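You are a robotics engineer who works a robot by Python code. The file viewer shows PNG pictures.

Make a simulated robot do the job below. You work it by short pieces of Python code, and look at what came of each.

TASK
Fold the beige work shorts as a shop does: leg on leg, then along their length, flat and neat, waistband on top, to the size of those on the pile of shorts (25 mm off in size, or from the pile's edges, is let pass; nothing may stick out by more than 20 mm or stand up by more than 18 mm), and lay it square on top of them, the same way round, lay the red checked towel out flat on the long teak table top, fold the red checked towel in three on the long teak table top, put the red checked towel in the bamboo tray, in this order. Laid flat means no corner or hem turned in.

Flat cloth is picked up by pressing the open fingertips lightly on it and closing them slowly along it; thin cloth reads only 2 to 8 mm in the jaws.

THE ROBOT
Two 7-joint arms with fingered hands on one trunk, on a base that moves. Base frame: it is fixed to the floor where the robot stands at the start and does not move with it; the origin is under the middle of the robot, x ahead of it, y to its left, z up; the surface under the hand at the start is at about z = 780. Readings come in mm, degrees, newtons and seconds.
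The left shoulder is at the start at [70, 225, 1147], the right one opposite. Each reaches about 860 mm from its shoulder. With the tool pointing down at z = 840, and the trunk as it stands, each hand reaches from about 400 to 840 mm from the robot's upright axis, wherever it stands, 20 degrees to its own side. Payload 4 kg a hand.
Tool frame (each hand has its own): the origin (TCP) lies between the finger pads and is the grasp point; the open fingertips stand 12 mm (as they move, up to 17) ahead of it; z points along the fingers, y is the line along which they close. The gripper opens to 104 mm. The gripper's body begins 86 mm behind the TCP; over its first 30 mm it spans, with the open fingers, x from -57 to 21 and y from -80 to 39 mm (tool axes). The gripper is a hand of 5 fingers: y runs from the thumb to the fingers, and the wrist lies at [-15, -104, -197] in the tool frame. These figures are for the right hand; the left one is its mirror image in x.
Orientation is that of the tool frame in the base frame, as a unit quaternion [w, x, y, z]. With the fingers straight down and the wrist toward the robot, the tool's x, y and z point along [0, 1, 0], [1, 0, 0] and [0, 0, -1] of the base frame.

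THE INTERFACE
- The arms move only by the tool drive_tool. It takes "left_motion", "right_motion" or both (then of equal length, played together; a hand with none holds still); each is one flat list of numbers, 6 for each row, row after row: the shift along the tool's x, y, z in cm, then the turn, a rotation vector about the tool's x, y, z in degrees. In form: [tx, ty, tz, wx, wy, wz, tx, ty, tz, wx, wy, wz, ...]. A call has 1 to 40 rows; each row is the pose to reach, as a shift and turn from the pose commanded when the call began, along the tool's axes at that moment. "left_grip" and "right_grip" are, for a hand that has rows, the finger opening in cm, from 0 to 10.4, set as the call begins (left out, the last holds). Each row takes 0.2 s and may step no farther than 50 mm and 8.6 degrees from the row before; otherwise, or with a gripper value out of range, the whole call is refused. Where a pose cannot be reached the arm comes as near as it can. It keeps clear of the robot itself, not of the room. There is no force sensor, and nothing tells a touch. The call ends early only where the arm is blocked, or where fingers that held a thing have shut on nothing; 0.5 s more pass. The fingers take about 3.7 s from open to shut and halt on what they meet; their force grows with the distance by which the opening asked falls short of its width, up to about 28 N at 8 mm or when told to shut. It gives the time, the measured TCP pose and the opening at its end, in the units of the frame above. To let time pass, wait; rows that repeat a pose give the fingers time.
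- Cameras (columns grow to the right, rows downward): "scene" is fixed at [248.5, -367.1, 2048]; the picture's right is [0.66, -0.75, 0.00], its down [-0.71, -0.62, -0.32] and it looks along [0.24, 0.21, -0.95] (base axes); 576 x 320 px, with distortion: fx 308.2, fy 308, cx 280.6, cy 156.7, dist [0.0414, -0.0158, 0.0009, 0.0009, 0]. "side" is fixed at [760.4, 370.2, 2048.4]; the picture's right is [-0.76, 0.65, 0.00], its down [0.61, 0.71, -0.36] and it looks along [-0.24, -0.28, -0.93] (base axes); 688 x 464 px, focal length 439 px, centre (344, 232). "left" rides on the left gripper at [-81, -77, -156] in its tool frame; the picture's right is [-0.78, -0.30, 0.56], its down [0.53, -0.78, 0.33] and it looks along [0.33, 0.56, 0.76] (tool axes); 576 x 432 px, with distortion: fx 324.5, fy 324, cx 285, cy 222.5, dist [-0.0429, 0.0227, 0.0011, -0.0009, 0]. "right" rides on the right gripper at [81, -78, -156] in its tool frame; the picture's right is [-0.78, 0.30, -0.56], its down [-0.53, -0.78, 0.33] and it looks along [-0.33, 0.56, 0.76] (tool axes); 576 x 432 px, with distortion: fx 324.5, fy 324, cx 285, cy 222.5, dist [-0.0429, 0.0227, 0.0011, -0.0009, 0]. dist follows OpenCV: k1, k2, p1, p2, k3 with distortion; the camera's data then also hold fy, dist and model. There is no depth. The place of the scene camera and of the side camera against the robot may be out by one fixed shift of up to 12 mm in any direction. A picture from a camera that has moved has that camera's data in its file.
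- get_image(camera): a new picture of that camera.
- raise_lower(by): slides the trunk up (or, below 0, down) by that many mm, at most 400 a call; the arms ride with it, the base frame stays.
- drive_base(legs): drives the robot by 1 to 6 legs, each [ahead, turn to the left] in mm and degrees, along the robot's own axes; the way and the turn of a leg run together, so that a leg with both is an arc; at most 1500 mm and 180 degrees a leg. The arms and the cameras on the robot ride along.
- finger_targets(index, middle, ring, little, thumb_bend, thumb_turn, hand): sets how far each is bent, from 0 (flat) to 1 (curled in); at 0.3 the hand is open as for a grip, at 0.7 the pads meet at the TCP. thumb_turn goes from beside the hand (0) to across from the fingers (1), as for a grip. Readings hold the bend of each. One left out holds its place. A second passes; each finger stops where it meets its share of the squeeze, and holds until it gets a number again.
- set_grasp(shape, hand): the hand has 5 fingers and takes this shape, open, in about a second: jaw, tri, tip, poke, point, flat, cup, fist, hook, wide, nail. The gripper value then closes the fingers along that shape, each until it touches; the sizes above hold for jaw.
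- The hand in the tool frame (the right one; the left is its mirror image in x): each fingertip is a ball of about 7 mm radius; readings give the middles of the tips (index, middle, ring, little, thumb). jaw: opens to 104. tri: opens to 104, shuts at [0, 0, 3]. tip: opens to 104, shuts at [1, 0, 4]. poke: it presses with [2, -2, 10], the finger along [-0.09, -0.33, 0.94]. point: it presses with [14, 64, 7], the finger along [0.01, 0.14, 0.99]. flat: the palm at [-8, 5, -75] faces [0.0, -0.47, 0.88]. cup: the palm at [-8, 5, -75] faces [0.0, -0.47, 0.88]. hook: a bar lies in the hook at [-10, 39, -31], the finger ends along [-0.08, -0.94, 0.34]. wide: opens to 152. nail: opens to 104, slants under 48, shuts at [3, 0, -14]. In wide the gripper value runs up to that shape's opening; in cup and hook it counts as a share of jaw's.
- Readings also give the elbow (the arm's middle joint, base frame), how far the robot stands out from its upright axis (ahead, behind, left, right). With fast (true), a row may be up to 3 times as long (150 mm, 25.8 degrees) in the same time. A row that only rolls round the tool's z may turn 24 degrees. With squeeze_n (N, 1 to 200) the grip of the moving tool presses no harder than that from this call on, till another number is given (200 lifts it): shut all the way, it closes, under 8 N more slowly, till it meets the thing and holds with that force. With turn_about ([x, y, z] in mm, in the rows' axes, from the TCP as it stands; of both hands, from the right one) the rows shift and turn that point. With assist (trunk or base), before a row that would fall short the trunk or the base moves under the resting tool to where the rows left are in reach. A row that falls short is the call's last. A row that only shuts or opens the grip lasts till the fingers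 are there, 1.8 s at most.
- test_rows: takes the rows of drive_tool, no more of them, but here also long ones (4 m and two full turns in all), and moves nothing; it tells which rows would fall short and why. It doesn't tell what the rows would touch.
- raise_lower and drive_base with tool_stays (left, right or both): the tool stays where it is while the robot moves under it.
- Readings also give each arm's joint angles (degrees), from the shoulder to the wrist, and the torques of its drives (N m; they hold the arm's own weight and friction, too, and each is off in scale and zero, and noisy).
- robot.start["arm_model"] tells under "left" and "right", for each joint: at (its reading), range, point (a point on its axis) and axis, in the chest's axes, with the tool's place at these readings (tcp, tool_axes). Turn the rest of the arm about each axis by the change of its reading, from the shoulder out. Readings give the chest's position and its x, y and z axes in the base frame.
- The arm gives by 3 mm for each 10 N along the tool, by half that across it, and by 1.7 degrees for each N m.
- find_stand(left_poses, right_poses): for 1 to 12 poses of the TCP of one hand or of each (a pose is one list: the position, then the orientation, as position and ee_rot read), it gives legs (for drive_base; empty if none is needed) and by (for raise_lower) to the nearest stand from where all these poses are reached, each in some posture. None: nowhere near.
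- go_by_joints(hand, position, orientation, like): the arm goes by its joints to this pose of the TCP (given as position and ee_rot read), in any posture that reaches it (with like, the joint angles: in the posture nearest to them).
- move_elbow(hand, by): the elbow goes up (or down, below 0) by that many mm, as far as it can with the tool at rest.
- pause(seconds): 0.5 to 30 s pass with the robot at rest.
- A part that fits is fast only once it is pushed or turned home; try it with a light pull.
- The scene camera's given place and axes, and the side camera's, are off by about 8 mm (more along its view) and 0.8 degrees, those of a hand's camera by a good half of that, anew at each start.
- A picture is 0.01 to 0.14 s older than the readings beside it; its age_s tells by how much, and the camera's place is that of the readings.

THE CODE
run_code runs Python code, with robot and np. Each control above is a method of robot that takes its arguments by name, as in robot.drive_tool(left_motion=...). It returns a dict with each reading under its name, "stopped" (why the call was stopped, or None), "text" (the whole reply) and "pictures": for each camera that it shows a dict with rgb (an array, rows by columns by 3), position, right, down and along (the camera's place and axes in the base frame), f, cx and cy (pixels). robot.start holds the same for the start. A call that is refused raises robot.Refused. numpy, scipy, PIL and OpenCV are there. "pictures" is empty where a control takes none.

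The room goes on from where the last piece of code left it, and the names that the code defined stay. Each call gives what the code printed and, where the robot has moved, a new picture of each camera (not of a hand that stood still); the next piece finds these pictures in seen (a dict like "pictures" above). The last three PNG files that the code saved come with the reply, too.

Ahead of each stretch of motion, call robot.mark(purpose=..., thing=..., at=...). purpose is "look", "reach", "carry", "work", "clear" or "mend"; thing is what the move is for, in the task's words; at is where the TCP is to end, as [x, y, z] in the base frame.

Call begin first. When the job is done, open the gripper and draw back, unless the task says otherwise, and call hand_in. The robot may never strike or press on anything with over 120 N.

Request:
begin()

```text
The code runs in /workdir/runs/start0.
time: 0.0
left_position: [557.6, 24.5, 1109.5]
left_ee_rot: [0.0, 0.707, 0.707, 0.0]
left_finger_gap: 103.7
left_shape: jaw
left_bend: [0.3, 0.3, 0.3, 0.3, 0.3, 0.97]
left_fingertips: [[-5.6, 58.6, 2.7], [11.0, 58.5, 3.5], [28.3, 59.6, -0.3], [43.3, 57.0, -18.9], [0.2, -58.8, 2.1]]
left_joint angles: [101.3, 21.2, -75.7, 97.0, 66.7, -96.8, 71.4]
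left_joint torques: [16.11, 0.15, 9.33, -0.53, -0.76, 0.23, 0.0]
left_elbow: [378.0, 326.0, 1214.0]
right_position: [470.1, -352.8, 1093.9]
right_ee_rot: [0.001, 0.707, 0.707, -0.001]
right_finger_gap: 103.7
right_shape: jaw
right_bend: [0.3, 0.3, 0.3, 0.3, 0.3, 0.97]
right_fingertips: [[6.2, 58.2, 3.4], [-11.2, 58.7, 3.6], [-28.2, 58.7, 0.1], [-43.0, 57.3, -19.1], [0.1, -59.5, 1.6]]
right_joint angles: [0.7, 122.4, 8.1, 119.3, 100.1, -50.2, 38.6]
right_joint torques: [5.59, 15.01, 6.25, -4.58, -0.42, 0.75, 0.08]
right_elbow: [88.0, -502.0, 1327.0]
trunk travel left (down, up): [-642.0, 298.0]
robot x, y, heading: [-2.4, -2.6, 0.1]
stands out: [630.0, 270.0, 390.0, 580.0]
chest position: [0.2, -0.1, 1147.3]
chest axes: [[1.0, 0.0, -0.0002], [0.0, 1.0, 0.0001], [0.0002, -0.0001, 1.0]]
at 0 s; pictures: scene, right, left, side
```

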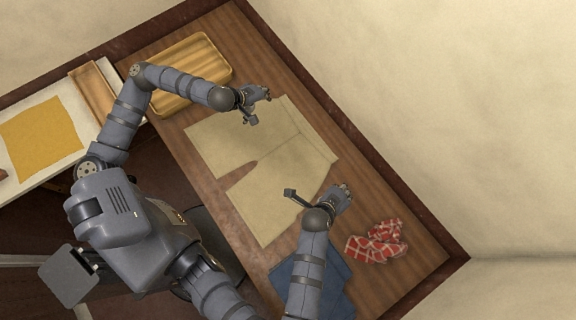

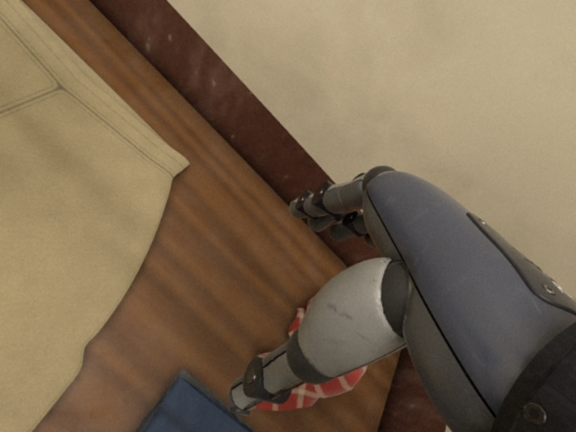

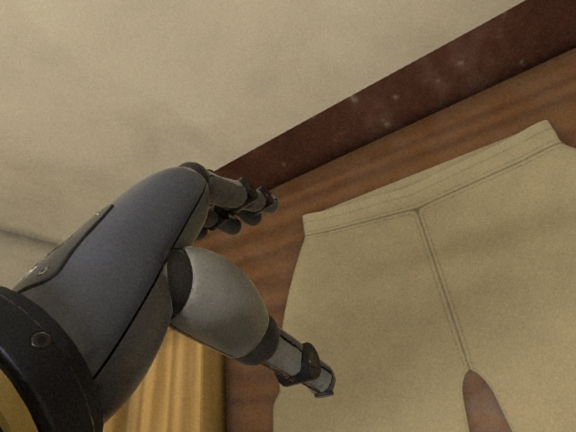

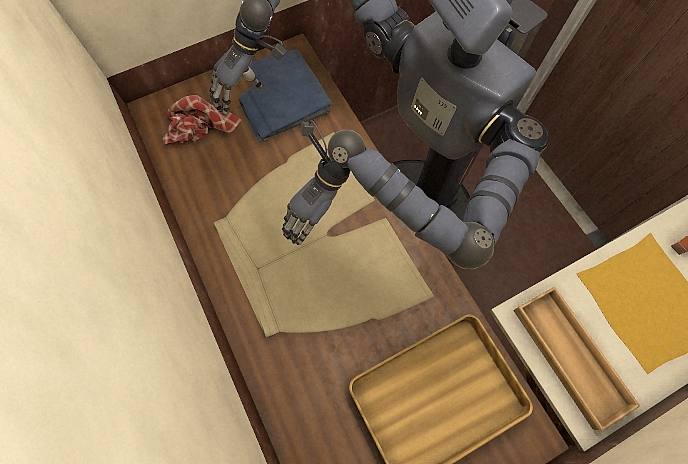

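```python
import numpy as np, cv2
from PIL import Image
from scipy.spatial.transform import Rotation as Rot
print(robot.start.keys())
P=robot.start['pictures']
for k,v in P.items(): print(k,{a:(b if a!='rgb' else b.shape) for a,b in v.items()})
print(robot.start['arm_model'])
def proj(c,X):
    X=np.asarray(X,float); sh=X.shape[:-1]; X=X.reshape(-1,3)
    d=X-np.array(c['position']); z=d@np.array(c['along'])
    x=d@np.array(c['right'])/z; y=d@np.array(c['down'])/z
    if c.get('dist') is not None:
        k1,k2,p1,p2,k3=c['dist']; r2=x*x+y*y; s=1+k1*r2+k2*r2*r2+k3*r2**3
        x,y=x*s+2*p1*x*y+p2*(r2+2*x*x), y*s+p1*(r2+2*y*y)+2*p2*x*y
        x[r2>2.0]=1e3
    u=c['f']*x+c['cx']; v=c.get('fy',c['f'])*y+c['cy']
    u[z<1]=-1e4
    return np.stack([u,v],-1).reshape(sh+(2,))
def ray(c,uv):
    K=np.array([[c['f'],0,c['cx']],[0,c.get('fy',c['f']),c['cy']],[0,0,1.]])
    n=cv2.undistortPoints(np.array(uv,float).reshape(-1,1,2),K,np.array(c.get('dist') if c.get('dist') is not None else [0,0,0,0,0],float)).reshape(-1,2)
    d=n[:,:1]*np.array(c['right'])+n[:,1:]*np.array(c['down'])+np.array(c['along'])
    return d
def onz(c,uv,z):
    d=ray(c,uv); p=np.array(c['position']); t=(z-p[2])/d[:,2]
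    return p+d*t[:,None]
def tri(obs):
    A=np.zeros((3,3));b=np.zeros(3);L=[]
    for c,uv in obs:
        d=ray(c,uv)[0]; d/=np.linalg.norm(d); M=np.eye(3)-np.outer(d,d); p=np.array(c['position']); A+=M;b+=M@p;L.append((M,p))
    X=np.linalg.solve(A,b)
    return X,[round(float(np.linalg.norm(M@(X-p))),1) for M,p in L]
def ortho(c,z=780,xr=(200,1000),yr=(-900,800),s=0.7,grid=100):
    xs=np.arange(xr[1],xr[0],-1/s); ys=np.arange(yr[1],yr[0],-1/s)
    X,Y=np.meshgrid(xs,ys,indexing='ij')
    uv=proj(c,np.stack([X,Y,np.full_like(X,z)],-1)).astype(np.float32)
    im=cv2.remap(np.ascontiguousarray(c['rgb']),uv[...,0],uv[...,1],cv2.INTER_CUBIC)
    if grid:
        ov=im.copy()
        for x in range(int(np.ceil(xr[0]/grid))*grid,xr[1]+1,grid):
            r=int(round((xr[1]-x)*s)); cv2.line(ov,(0,r),(im.shape[1],r),(0,255,255),1)
        for y in range(int(np.ceil(yr[0]/grid))*grid,yr[1]+1,grid):
            r=int(round((yr[1]-y)*s)); cv2.line(ov,(r,0),(r,im.shape[0]),(0,255,255),1)
        im=cv2.addWeighted(im,0.75,ov,0.25,0)
        for x in range(int(np.ceil(xr[0]/grid))*grid,xr[1]+1,grid):
            r=int(round((xr[1]-x)*s)); cv2.putText(im,str(x),(2,r-2),0,0.38,(255,255,255),1)
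        for y in range(int(np.ceil(yr[0]/grid))*grid,yr[1]+1,grid):
            r=int(round((yr[1]-y)*s)); cv2.putText(im,str(y),(r+2,12),0,0.38,(255,255,255),1)
    return im
def save(im,n): Image.fromarray(im).save(n)
save(ortho(P['side']),'o_side.png'); save(ortho(P['scene']),'o_scene.png')
save(cv2.resize(P['side']['rgb'],None,fx=2,fy=2,interpolation=cv2.INTER_CUBIC),'side2.png')
```

```text
dict_keys(['stopped', 'text', 'time', 'left_position', 'left_ee_rot', 'left_finger_gap', 'left_shape', 'left_bend', 'left_fingertips', 'left_joint angles', 'left_joint torques', 'left_elbow', 'right_position', 'right_ee_rot', 'right_finger_gap', 'right_shape', 'right_bend', 'right_fingertips', 'right_joint angles', 'right_joint torques', 'right_elbow', 'trunk travel left (down, up)', 'robot x, y, heading', 'stands out', 'chest position', 'chest axes', 'pictures', 'arm_model'])
scene {'position': array([ 248.5, -367.1, 2048. ]), 'right': array([ 0.6582, -0.7528,  0.    ]), 'down': array([-0.7125, -0.623 , -0.3228]), 'along': array([ 0.243 ,  0.2125, -0.9465]), 'f': 308.2, 'cx': 280.6, 'cy': 156.7, 'fy': 308.0, 'dist': array([ 0.0414, -0.0158,  0.0009,  0.0009,  0.    ]), 'model': 'radial', 'age_s': 0.094, 'rgb': (320, 576, 3)}
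right {'position': array([ 392.1, -270.7, 1249.9]), 'right': array([ 0.2968, -0.7748,  0.5582]), 'down': array([-0.7762, -0.5362, -0.3316]), 'along': array([ 0.5563, -0.3349, -0.7605]), 'f': 324.5, 'cx': 285.0, 'cy': 222.5, 'fy': 324.0, 'dist': array([-0.0429,  0.0227,  0.0011, -0.0009,  0.    ]), 'model': 'radial', 'age_s': 0.032, 'rgb': (432, 576, 3)}
left {'position': array([ 480.5,  -57.6, 1264.3]), 'right': array([-0.2954, -0.7773, -0.5555]), 'down': array([-0.7774,  0.5335, -0.3331]), 'along': array([ 0.5554,  0.3335, -0.7619]), 'f': 324.5, 'cx': 285.0, 'cy': 222.5, 'fy': 324.0, 'dist': array([-0.0429,  0.0227,  0.0011, -0.0009,  0.    ]), 'model': 'radial', 'age_s': 0.038, 'rgb': (432, 576, 3)}
side {'position': array([ 760.4,  370.2, 2048.4]), 'right': array([-0.7604,  0.6494,  0.    ]), 'down': array([ 0.6051,  0.7085, -0.3631]), 'along': array([-0.2358, -0.2761, -0.9318]), 'f': 438.8, 'cx': 344.0, 'cy': 232.0, 'age_s': 0.109, 'rgb': (464, 688, 3)}
{'left': {'at': [101.31, 21.24, -75.74, 96.98, 66.73, -96.76, 71.35], 'range': [[-66.0, 170.0], [-23.0, 147.0], [-147.0, 147.0], [2.0, 144.0], [-164.0, 164.0], [-115.0, 115.0], [-172.0, 172.0]], 'point': [[69.8, 155.1, -0.3], [69.8, 225.1, -0.4], [160.3, 261.0, 17.8], [377.3, 326.6, 66.2], [414.3, 238.3, 99.0], [452.8, 40.0, 159.2], [485.9, 40.0, 115.3]], 'axis': [[0.0, -1.0, 0.0001], [-0.1962, 0.0001, 0.9806], [-0.914, -0.3622, -0.1829], [0.2777, -0.2296, -0.9328], [-0.1827, 0.9407, -0.2859], [-0.7568, -0.3202, -0.5699], [-0.6018, 0.0008, 0.7987]], 'slides': [False, False, False, False, False, False, False], 'tcp': [557.3, 24.8, -38.0], 'tool_axes': [[0.0001, 1.0, -0.0009], [1.0, -0.0001, 0.0], [0.0, -0.0009, -1.0]]}, 'right': {'at': [0.67, 122.44, 8.08, 119.35, 100.12, -50.24, 38.58], 'range': [[-66.0, 170.0], [-23.0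, 147.0], [-147.0, 147.0], [2.0, 144.0], [-164.0, 164.0], [-115.0, 115.0], [-172.0, 172.0]], 'point': [[69.8, -154.9, -0.3], [69.8, -224.9, -0.3], [69.2, -308.4, 52.8], [87.5, -501.8, 179.3], [182.9, -468.3, 175.2], [365.2, -367.2, 143.7], [398.3, -367.3, 99.7]], 'axis': [[0.0, -1.0, 0.0001], [-0.9999, 0.0, -0.0118], [-0.0063, -0.8439, 0.5365], [-0.1503, 0.5312, 0.8338], [0.8648, 0.4793, -0.1494], [0.498, -0.7811, 0.3767], [0.6022, -0.0011, -0.7984]], 'slides': [False, False, False, False, False, False, False], 'tcp': [469.7, -352.5, -53.6], 'tool_axes': [[-0.0001, 1.0, -0.0015], [1.0, 0.0001, 0.0005], [0.0005, -0.0015, -1.0]]}}
at 0 s; pictures: o_side.png, o_scene.png, side2.png
```

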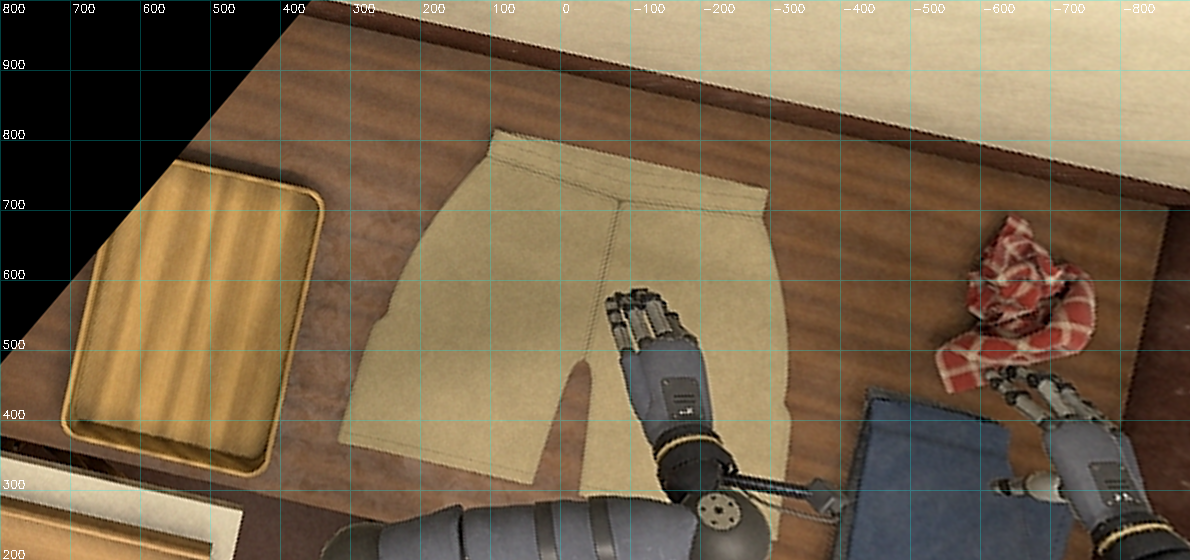

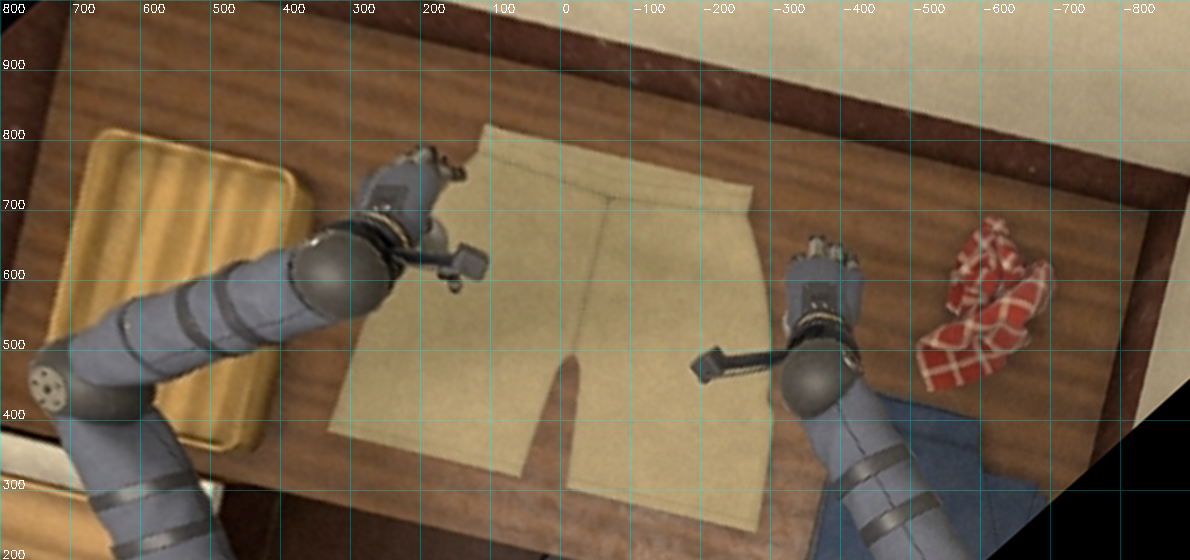

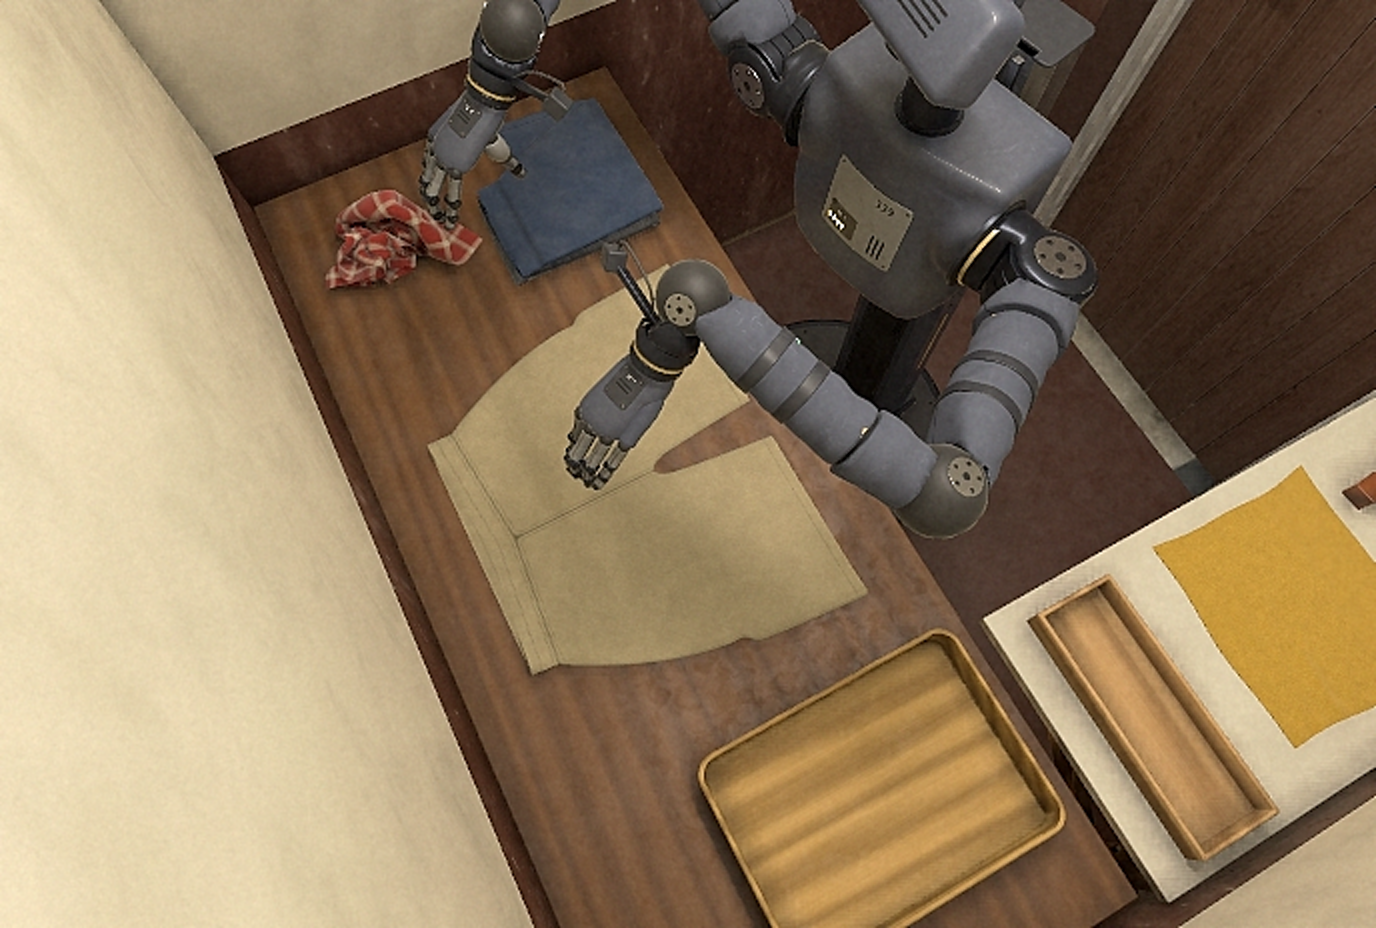

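```python
def grab(cam,n=4):
    ims=[]
    for i in range(n):
        r=robot.get_image(camera=cam); c=dict(r['pictures'][cam]); ims.append(c['rgb'].astype(float))
    c['rgb']=np.clip(np.mean(ims,0),0,255).astype(np.uint8)
    return c
C0={k:grab(k,6) for k in ['side','scene','left','right']}
def crop(c,x0,y0,x1,y1,k=6,gain=1.0,tick=10):
    im=c['rgb'][y0:y1,x0:x1]
    im=cv2.resize(np.clip(im.astype(float)*gain,0,255).astype(np.uint8),None,fx=k,fy=k,interpolation=cv2.INTER_CUBIC)
    for x in range((x0//tick+1)*tick,x1,tick):
        u=int((x-x0+0.5)*k); cv2.line(im,(u,0),(u,6),(255,255,0),1)
        if x%(2*tick)==0: cv2.putText(im,str(x),(u-12,18),0,0.4,(255,255,0),1)
    for y in range((y0//tick+1)*tick,y1,tick):
        u=int((y-y0+0.5)*k); cv2.line(im,(0,u),(6,u),(255,255,0),1)
        if y%(2*tick)==0: cv2.putText(im,str(y),(8,u+4),0,0.4,(255,255,0),1)
    return im
save(crop(C0['side'],150,30,350,160,6,1.5),'a.png')
save(crop(C0['scene'],250,200,420,320,7,1.5),'b.png')
save(crop(C0['right'],0,200,400,432,3,1.4),'c.png')
```

```text
at 0 s; pictures: a.png, b.png, c.png
```

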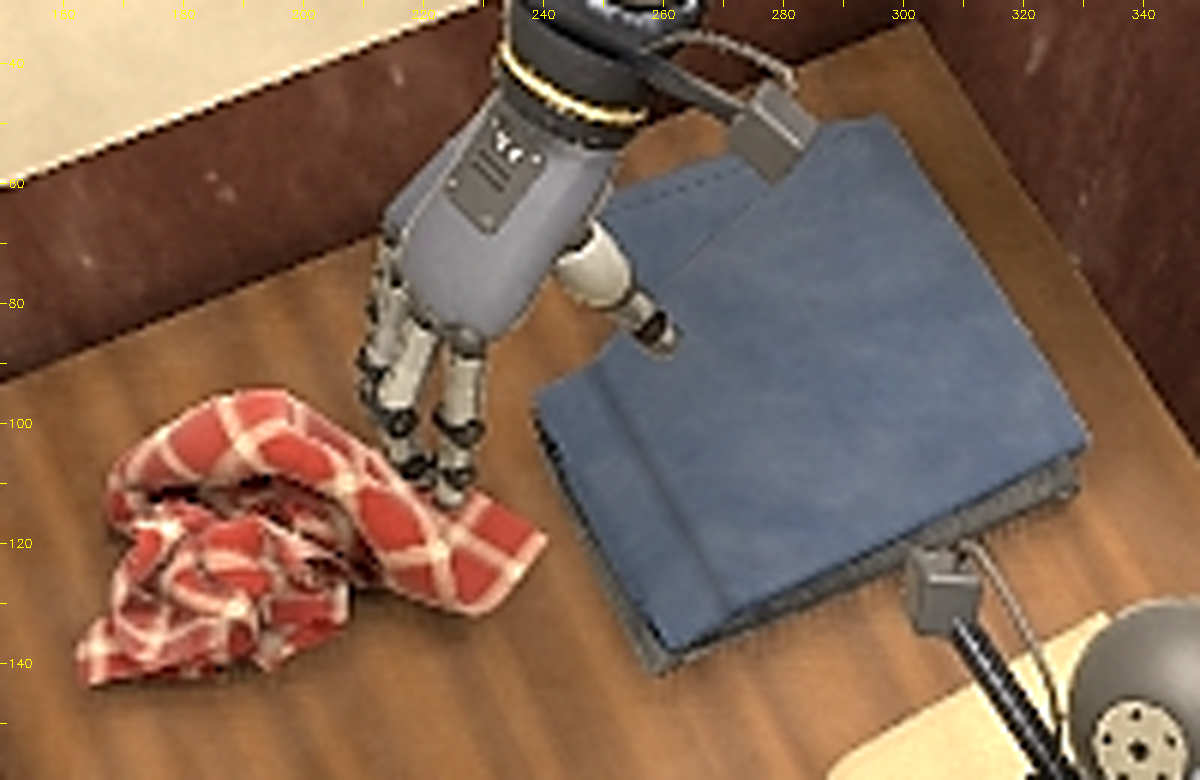

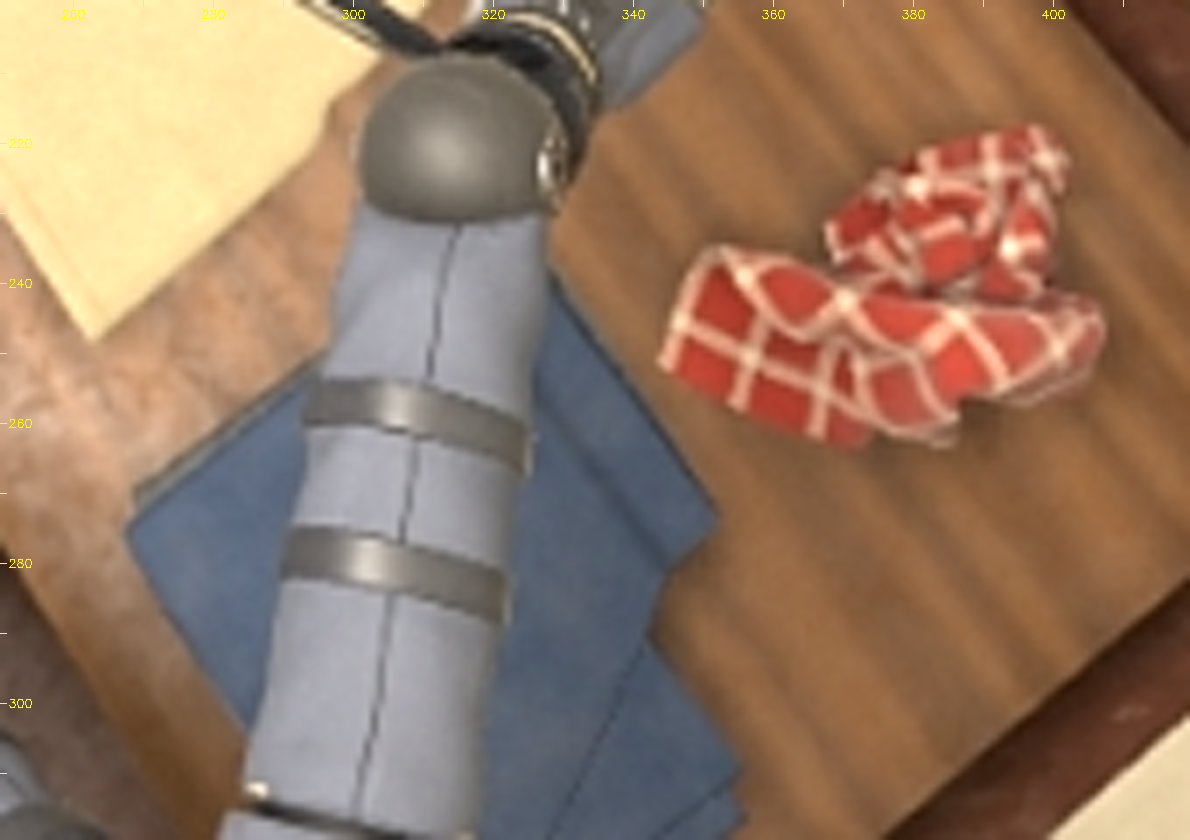

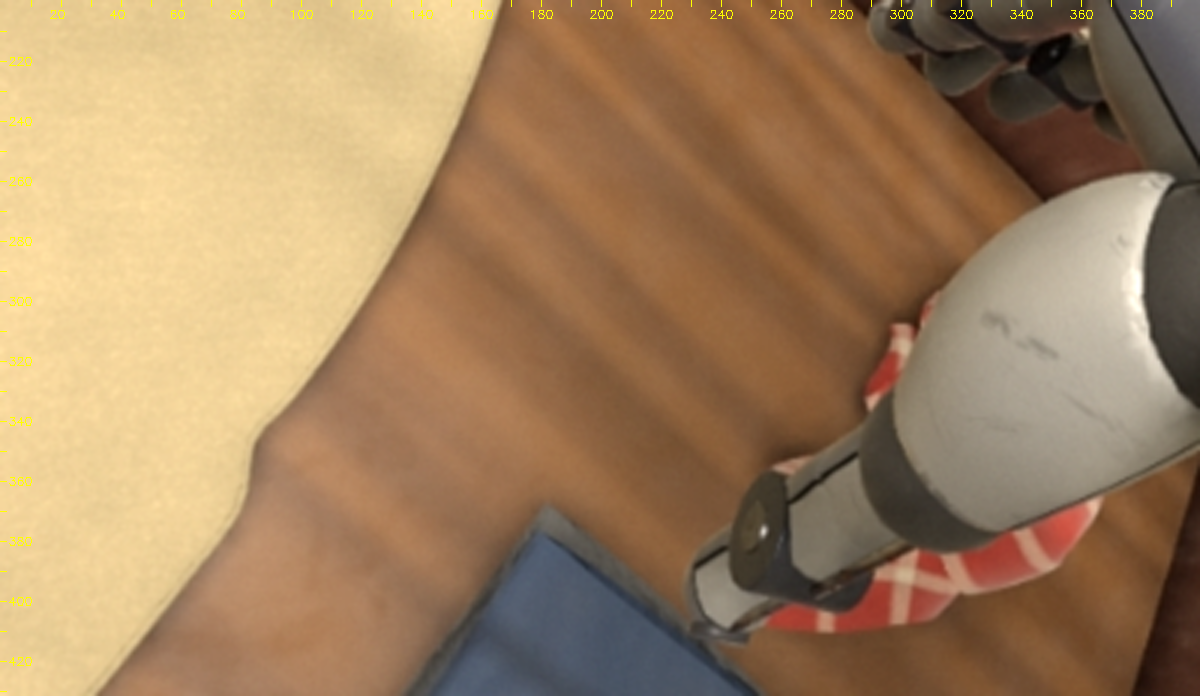

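```python
save(crop(C0['side'],200,120,450,350,5,1.2),'a.png')
save(crop(C0['scene'],170,70,370,260,6,1.2),'b.png')
save(crop(C0['left'],180,100,576,432,3,1.3),'c.png')
```

```text
at 0 s; pictures: a.png, b.png, c.png
```

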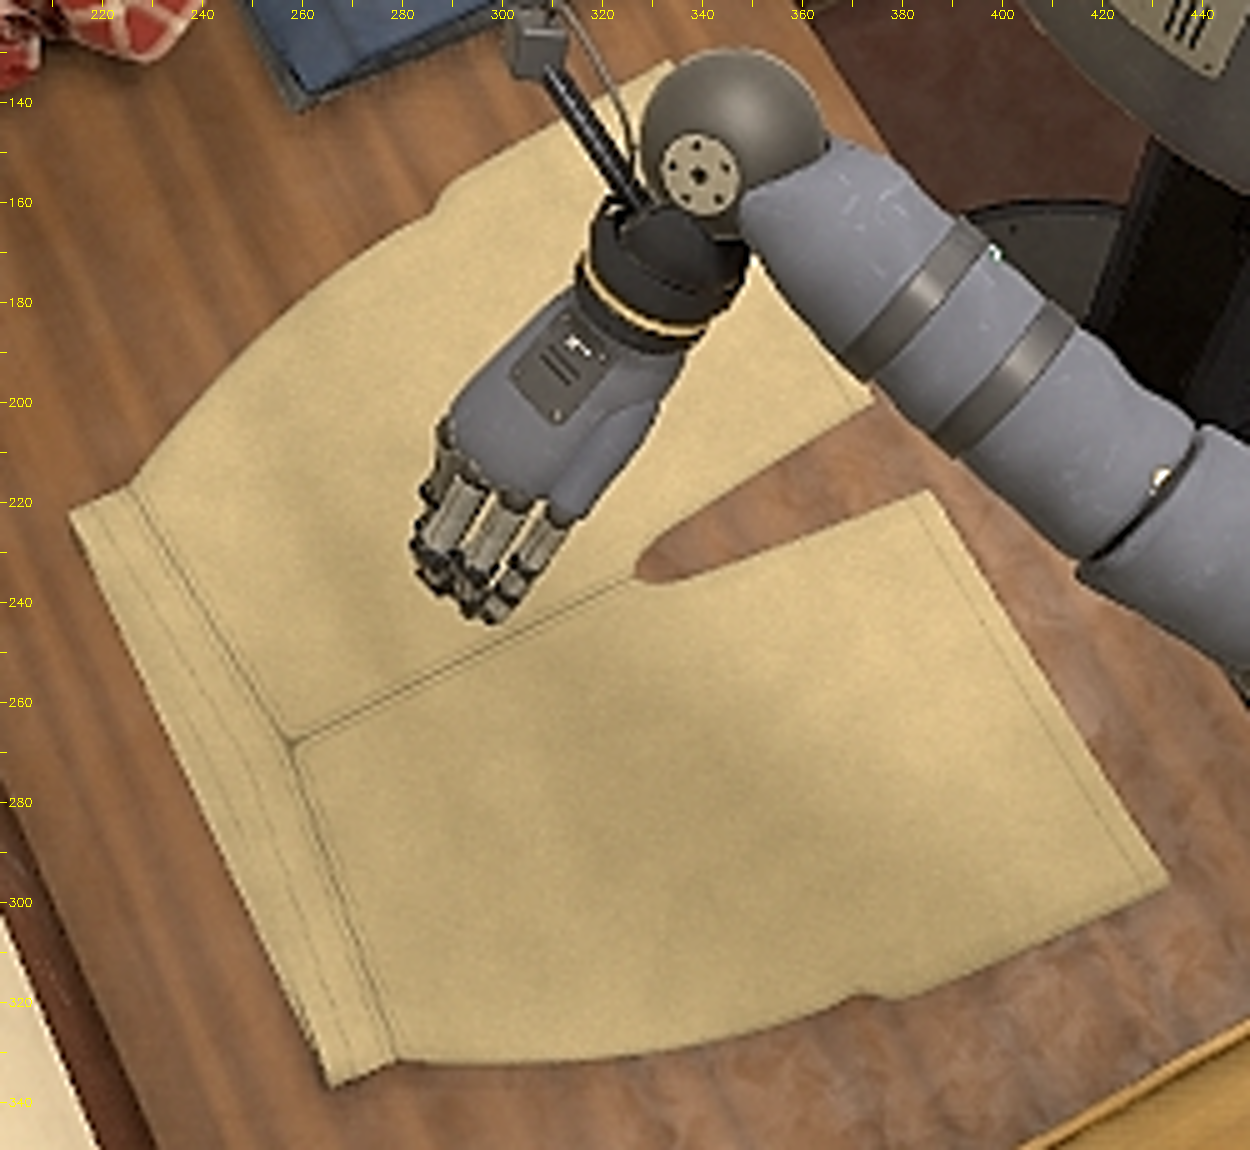

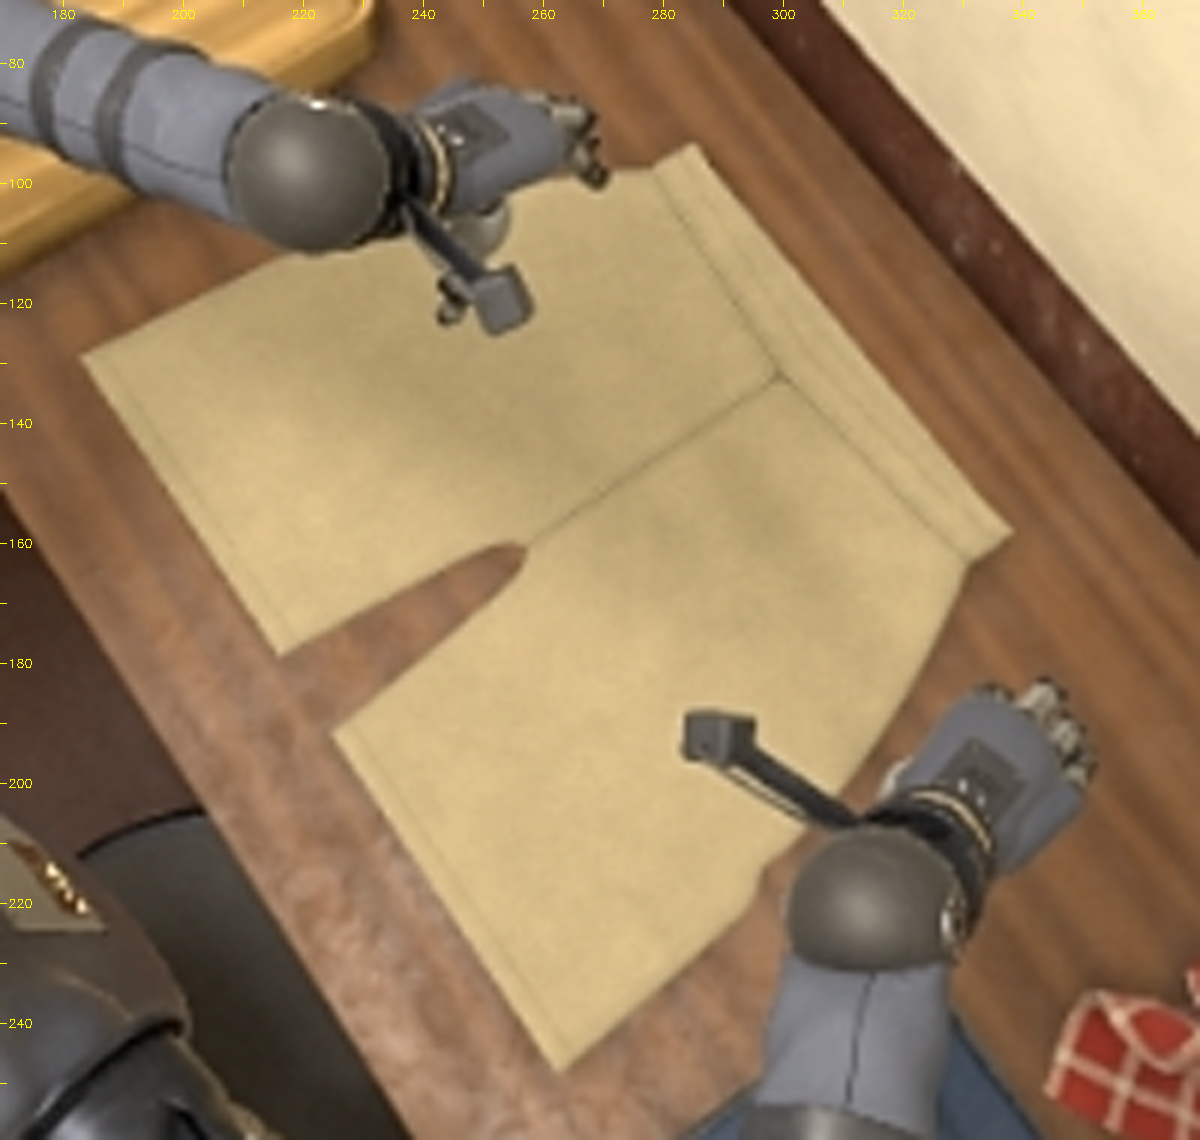

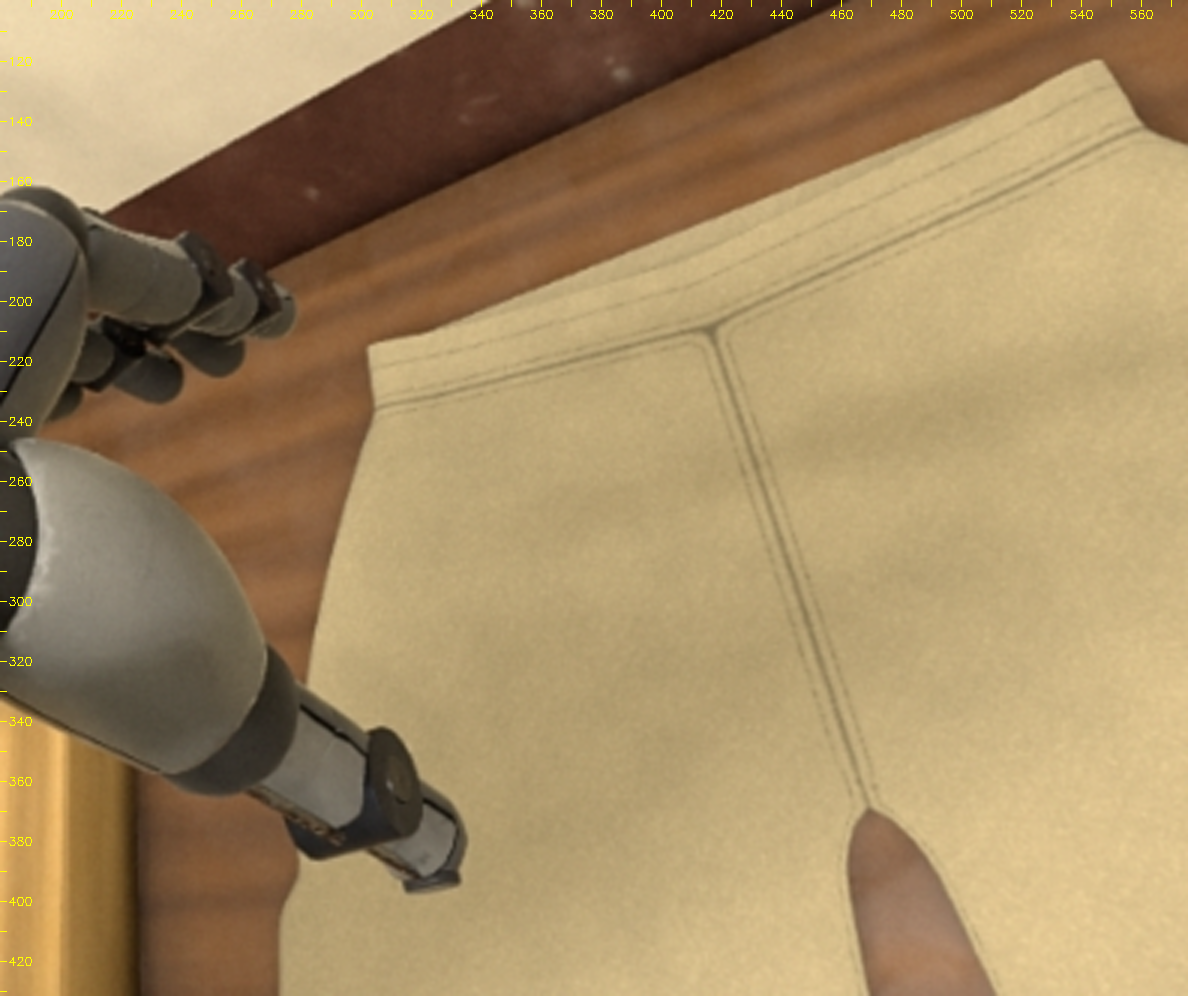

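```python
save(crop(C0['right'],0,0,420,432,2,1.3),'a.png')
save(ortho(C0['side'],z=0,xr=(-1200,500),yr=(-1100,900),s=0.5,grid=200),'b.png')
save(ortho(C0['scene'],z=0,xr=(-1200,500),yr=(-1100,1100),s=0.5,grid=200),'c.png')
```

```text
at 0 s; pictures: a.png, b.png, c.png
```

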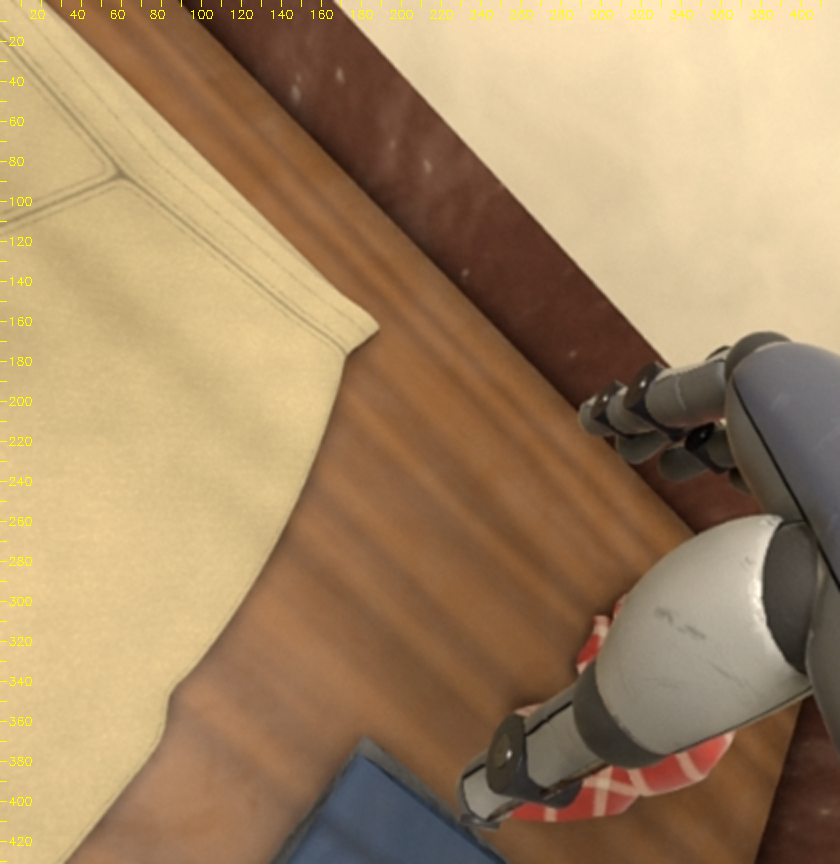

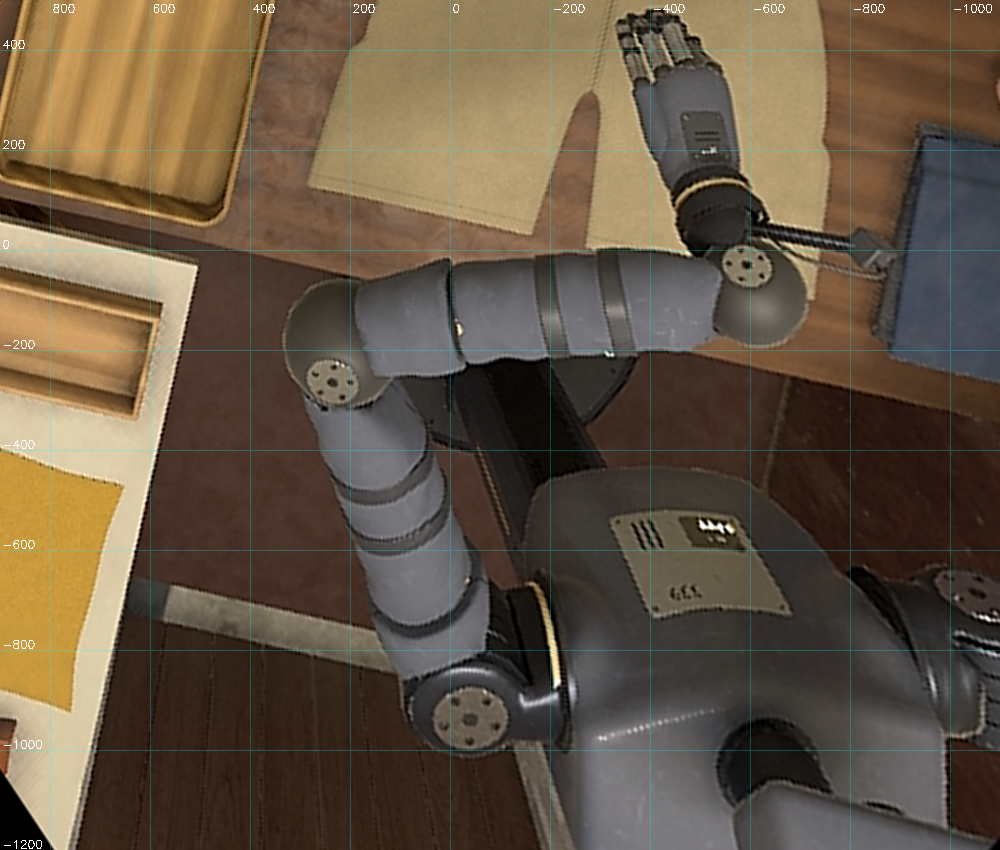

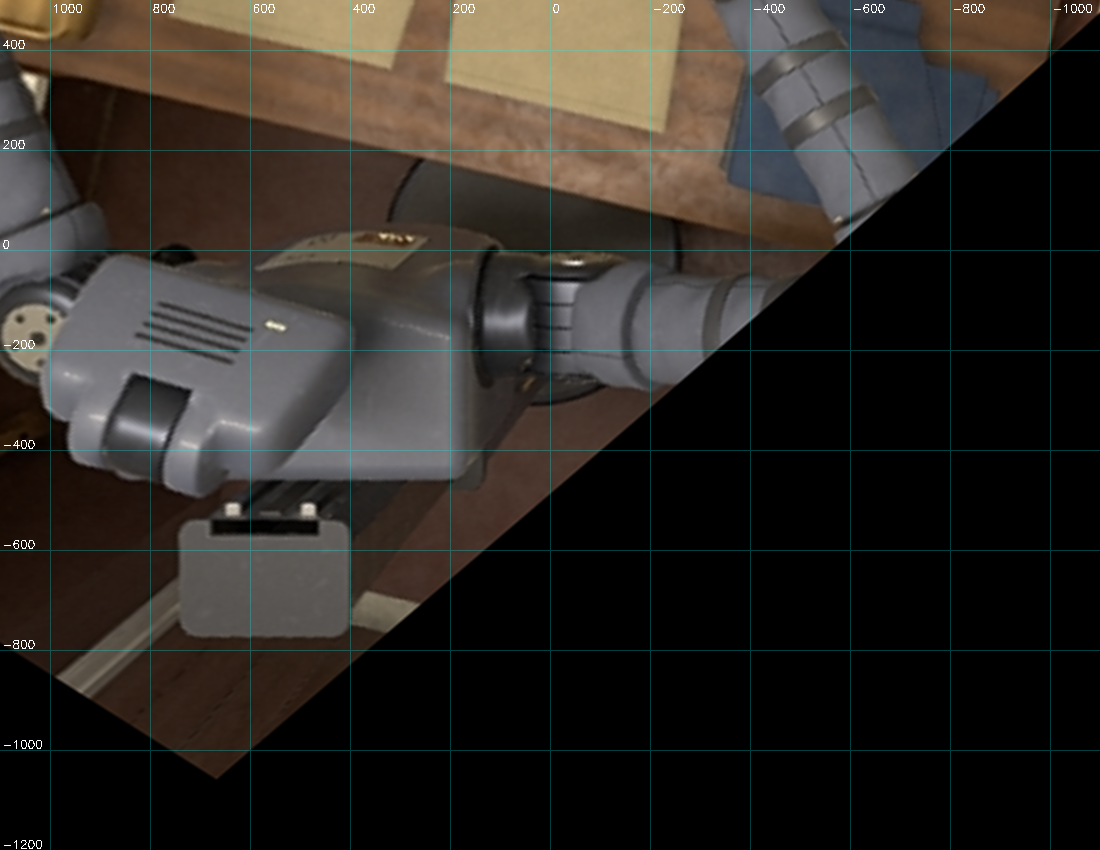

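```python
from scipy.optimize import least_squares
np.set_printoptions(precision=1,suppress=True,linewidth=160)
def cp(x0,y0,k,d): return {n:(x0+p[0]/k-0.5,y0+p[1]/k-0.5) for n,p in d.items()}
OB={'side':{**cp(200,120,5,dict(WR=(69,512),WRb=(133,485),WL=(331,1087),WLb=(398,1060),J=(291,744),CR=(636,574),HLo=(1169,882),HLi=(932,489),HRi=(875,401),Lidx=(497,610))),
            **cp(150,30,6,dict(Pwc=(668,648),Pwo=(535,398),Pfc=(1090,437),Rth=(660,340),Ridx=(452,490),T1=(546,538)))},
 'scene':{**cp(170,70,6,dict(WL=(693,143),WLb=(652,168),WR=(1014,533),WRb=(970,563),J=(779,374),CR=(527,548),HLo=(80,357),HLi=(279,657),HRi=(332,734),HRo=(563,1073),Lidx=(597,176),Lth=(449,313))),
          **cp(250,200,7,dict(Pwo=(718,520),Pfc=(126,532),T1=(659,364)))},
 'left':cp(180,100,3,dict(WL=(368,346),WLb=(376,409),J=(711,331),WR=(1102,59),WRb=(1143,127),CR=(869,807))),
 'right':{**cp(0,0,2,dict(J=(120,175),WR=(380,327),WRb=(346,355))),**cp(0,200,3,dict(Pwc=(540,530)))}}
S0=robot.start
def Rq(q): return Rot.from_quat([q[1],q[2],q[3],q[0]]).as_matrix()
def qR(R):
    q=Rot.from_matrix(R).as_quat(); return [float(q[3]),float(q[0]),float(q[1]),float(q[2])]
def tips(s,h): return np.array(s[h+'_position'])+np.array(s[h+'_fingertips'])@Rq(s[h+'_ee_rot']).T
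known=dict(Lidx=tips(S0,'left')[0],Lth=tips(S0,'left')[4],Ridx=tips(S0,'right')[0],Rth=tips(S0,'right')[4])
def adj(c,p):
    c=dict(c); B=np.array([c['right'],c['down'],c['along']]).T
    c['position']=np.array(c['position'])+B@p[:3]
    B2=B@Rot.from_rotvec(np.radians(p[3:6])).as_matrix()
    c['right'],c['down'],c['along']=B2.T
    return c
cams=['side','scene','left','right']
flat=['WR','WRb','WL','WLb','J','CR','HLo','HLi','HRi','HRo']; free=['Pwc','Pwo','Pfc','T1']
def unpack(x):
    cs={k:adj(C0[k],x[6*i:6*i+6]) for i,k in enumerate(cams)}
    z=x[24]; pts=dict(known); o=25
    for n in flat: pts[n]=np.array([x[o],x[o+1],z]); o+=2
    for n in free: pts[n]=x[o:o+3]; o+=3
    return cs,pts
def res(x):
    cs,pts=unpack(x); r=[]
    for k in cams:
        for n,uv in OB[k].items():
            sg=1.0 if n in known or n in free else (0.4 if k in('side','scene') else 0.8)
            r+=list((proj(cs[k],pts[n])-uv)/sg)
    for i,k in enumerate(cams):
        sp,sr=(8,0.6) if i<2 else (3,0.35)
        r+=list(x[6*i:6*i+3]/sp)+list(x[6*i+3:6*i+6]/sr)
    r.append((x[24]-783)/6)
    return np.array(r)
x0=[0]*24+[783]
for n in flat: x0+=list(onz(C0['scene'],OB['scene'][n],783)[0,:2])
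for n in free: x0+=list(onz(C0['side'],OB['side'][n],800)[0])
sol=least_squares(res,np.array(x0,float))
cs,pts=unpack(sol.x); print(sol.cost,len(sol.fun))
CAL={k:sol.x[6*i:6*i+6] for i,k in enumerate(cams)}
for k in cams: print(k,np.round(CAL[k],2).tolist())
for n in pts: print(n,pts[n])
for k in cams: print(k,{n:np.round(proj(cs[k],pts[n])-uv,1).tolist() for n,uv in OB[k].items()})
cov=np.linalg.inv(sol.jac.T@sol.jac); print(np.sqrt(np.diag(cov))[24:])
```

```text
96.45177567994635 107
side [-24.61, -24.66, 23.51, -1.37, 1.38, 0.84]
scene [-10.68, -6.32, 7.48, -0.45, 0.22, 0.65]
left [3.85, -2.06, -5.47, 0.21, 0.69, -0.13]
right [0.97, -1.3, 1.26, -0.01, 0.13, 0.39]
Lidx [ 616.2   18.9 1106.8]
Lth [ 498.8   24.7 1107.4]
Ridx [ 528.3 -346.6 1090.5]
Rth [ 410.6 -352.7 1092.3]
WR [ 717.6 -276.2  793.9]
WRb [ 678.8 -265.8  793.9]
WL [810.3  96.7 793.9]
WLb [772.5 108.8 793.9]
J [703.8 -72.7 793.9]
CR [487.1 -20.  793.9]
HLo [381.  324.2 793.9]
HLi [314.7  57.6 793.9]
HRi [300.1  -8.2 793.9]
HRo [ 235.6 -276.   793.9]
Pwc [ 430.  -406.8  804.7]
Pwo [ 384.3 -589.5  796.1]
Pfc [ 175.2 -353.3  816.2]
T1 [ 431.  -521.   781.7]
side {'WR': [-0.2, 0.2], 'WRb': [-0.5, 0.1], 'WL': [0.2, 0.4], 'WLb': [0.2, -0.1], 'J': [0.8, -0.3], 'CR': [-0.2, 0.2], 'HLo': [-0.1, 0.3], 'HLi': [-0.0, -0.1], 'HRi': [0.1, -0.2], 'Lidx': [-7.3, -5.7], 'Pwc': [0.3, 0.1], 'Pwo': [-0.1, 0.0], 'Pfc': [0.3, -0.0], 'Rth': [2.7, 0.4], 'Ridx': [2.1, 2.7], 'T1': [0.2, -0.0]}
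scene {'WL': [0.5, 0.2], 'WLb': [0.0, 0.1], 'WR': [-0.1, 0.1], 'WRb': [-0.3, 0.2], 'J': [0.0, 0.2], 'CR': [0.1, -0.4], 'HLo': [-0.1, 0.4], 'HLi': [-0.1, -0.1], 'HRi': [0.1, -0.2], 'HRo': [0.0, -0.0], 'Lidx': [-1.3, -0.7], 'Lth': [-1.3, -0.8], 'Pwo': [-0.1, 0.0], 'Pfc': [0.3, -0.1], 'T1': [0.3, -0.1]}
left {'WL': [0.7, 0.6], 'WLb': [-0.4, -0.7], 'J': [-0.5, -1.0], 'WR': [-0.2, -0.1], 'WRb': [0.4, 0.3], 'CR': [0.4, 0.6]}
right {'J': [0.6, -0.5], 'WR': [-0.2, 0.8], 'WRb': [-0.4, -0.3], 'Pwc': [0.1, -0.0]}
[ 3.4  2.1  2.2  2.   2.1  2.6  2.2  2.4  2.2  2.   1.8  1.8  1.8  2.7  3.   2.4  2.2  2.3  2.1  2.8  2.7  2.3  4.8 10.7  3.5  5.4  9.4  4.   4.1  8.9  3.4
  5.   9.3]
at 0 s; pictures: none, as the robot has not moved
```

```python
OB['side'].pop('Lidx'); OB['side'].pop('Ridx')
sol=least_squares(res,np.array(x0,float))
cs,pts=unpack(sol.x); print(sol.cost,len(sol.fun))
CAL={k:sol.x[6*i:6*i+6] for i,k in enumerate(cams)}
for k in cams: print(k,np.round(CAL[k],2).tolist())
for n in pts: print(n,pts[n])
for k in cams: print(k,{n:np.round(proj(cs[k],pts[n])-uv,1).tolist() for n,uv in OB[k].items()})
def overlay(c,box,k,P3,rad=7,gain=1.4):
    im=crop(c,*box,k,gain)
    for X in P3:
        uv=proj(c,X); d=(np.array(X)-c['position'])@c['along']
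        cv2.circle(im,(int((uv[0]-box[0]+.5)*k),int((uv[1]-box[1]+.5)*k)),max(2,int(rad*c['f']/d*k)),(0,255,0),1)
    return im
T=np.vstack([tips(S0,'left'),tips(S0,'right')])
a=overlay(cs['side'],(190,40,340,260),4,T); b=overlay(cs['scene'],(220,70,370,290),4,T)
save(np.hstack([a,b]),'a.png')
save(np.hstack([overlay(cs['left'],(170,150,370,420),3,T[:5]),overlay(cs['right'],(200,150,400,420),3,T[5:])]),'b.png')
```

```text
15.834578850544238 103
side [2.82, 2.2, 4.02, -0.62, 0.55, 0.67]
scene [-3.34, -3.04, -4.92, -0.26, -0.32, 0.4]
left [0.59, 0.97, -4.48, -0.24, 0.39, -0.2]
right [-0.73, -0.89, 0.39, 0.02, -0.16, 0.17]
Lidx [ 616.2   18.9 1106.8]
Lth [ 498.8   24.7 1107.4]
Ridx [ 528.3 -346.6 1090.5]
Rth [ 410.6 -352.7 1092.3]
WR [ 722.4 -272.3  781.4]
WRb [ 682.7 -261.9  781.4]
WL [814.9 111.  781.4]
WLb [776.3 123.1 781.4]
J [707.3 -63.8 781.4]
CR [485.  -11.3 781.4]
HLo [375.7 340.4 781.4]
HLi [309.1  67.3 781.4]
HRi [294.5  -0.3 781.4]
HRo [ 231.2 -274.7  781.4]
Pwc [ 428.5 -406.6  797.1]
Pwo [ 384.6 -591.2  796. ]
Pfc [ 170.  -353.6  810.5]
T1 [ 431.5 -522.   779. ]
side {'WR': [0.1, 0.3], 'WRb': [-0.3, 0.2], 'WL': [-0.1, 0.3], 'WLb': [-0.1, -0.2], 'J': [0.6, -0.4], 'CR': [-0.3, -0.0], 'HLo': [-0.1, 0.2], 'HLi': [-0.2, -0.1], 'HRi': [-0.0, -0.2], 'Pwc': [0.7, 0.1], 'Pwo': [0.3, -0.0], 'Pfc': [0.1, -0.0], 'Rth': [0.7, -0.9], 'T1': [0.5, -0.0]}
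scene {'WL': [0.4, 0.0], 'WLb': [-0.2, -0.1], 'WR': [0.1, 0.1], 'WRb': [-0.1, 0.2], 'J': [0.0, 0.1], 'CR': [-0.1, -0.3], 'HLo': [-0.0, 0.4], 'HLi': [-0.2, -0.1], 'HRi': [-0.1, -0.2], 'HRo': [0.0, -0.0], 'Lidx': [-0.2, 0.0], 'Lth': [0.1, -0.4], 'Pwo': [0.3, -0.1], 'Pfc': [0.1, -0.0], 'T1': [0.6, -0.2]}
left {'WL': [0.7, 1.1], 'WLb': [-0.4, -0.3], 'J': [-0.7, -0.9], 'WR': [-0.1, -0.3], 'WRb': [0.4, 0.1], 'CR': [0.2, 0.4]}
right {'J': [0.4, -0.4], 'WR': [-0.3, 0.7], 'WRb': [-0.4, -0.3], 'Pwc': [0.2, -0.1]}
at 0 s; pictures: a.png, b.png
```

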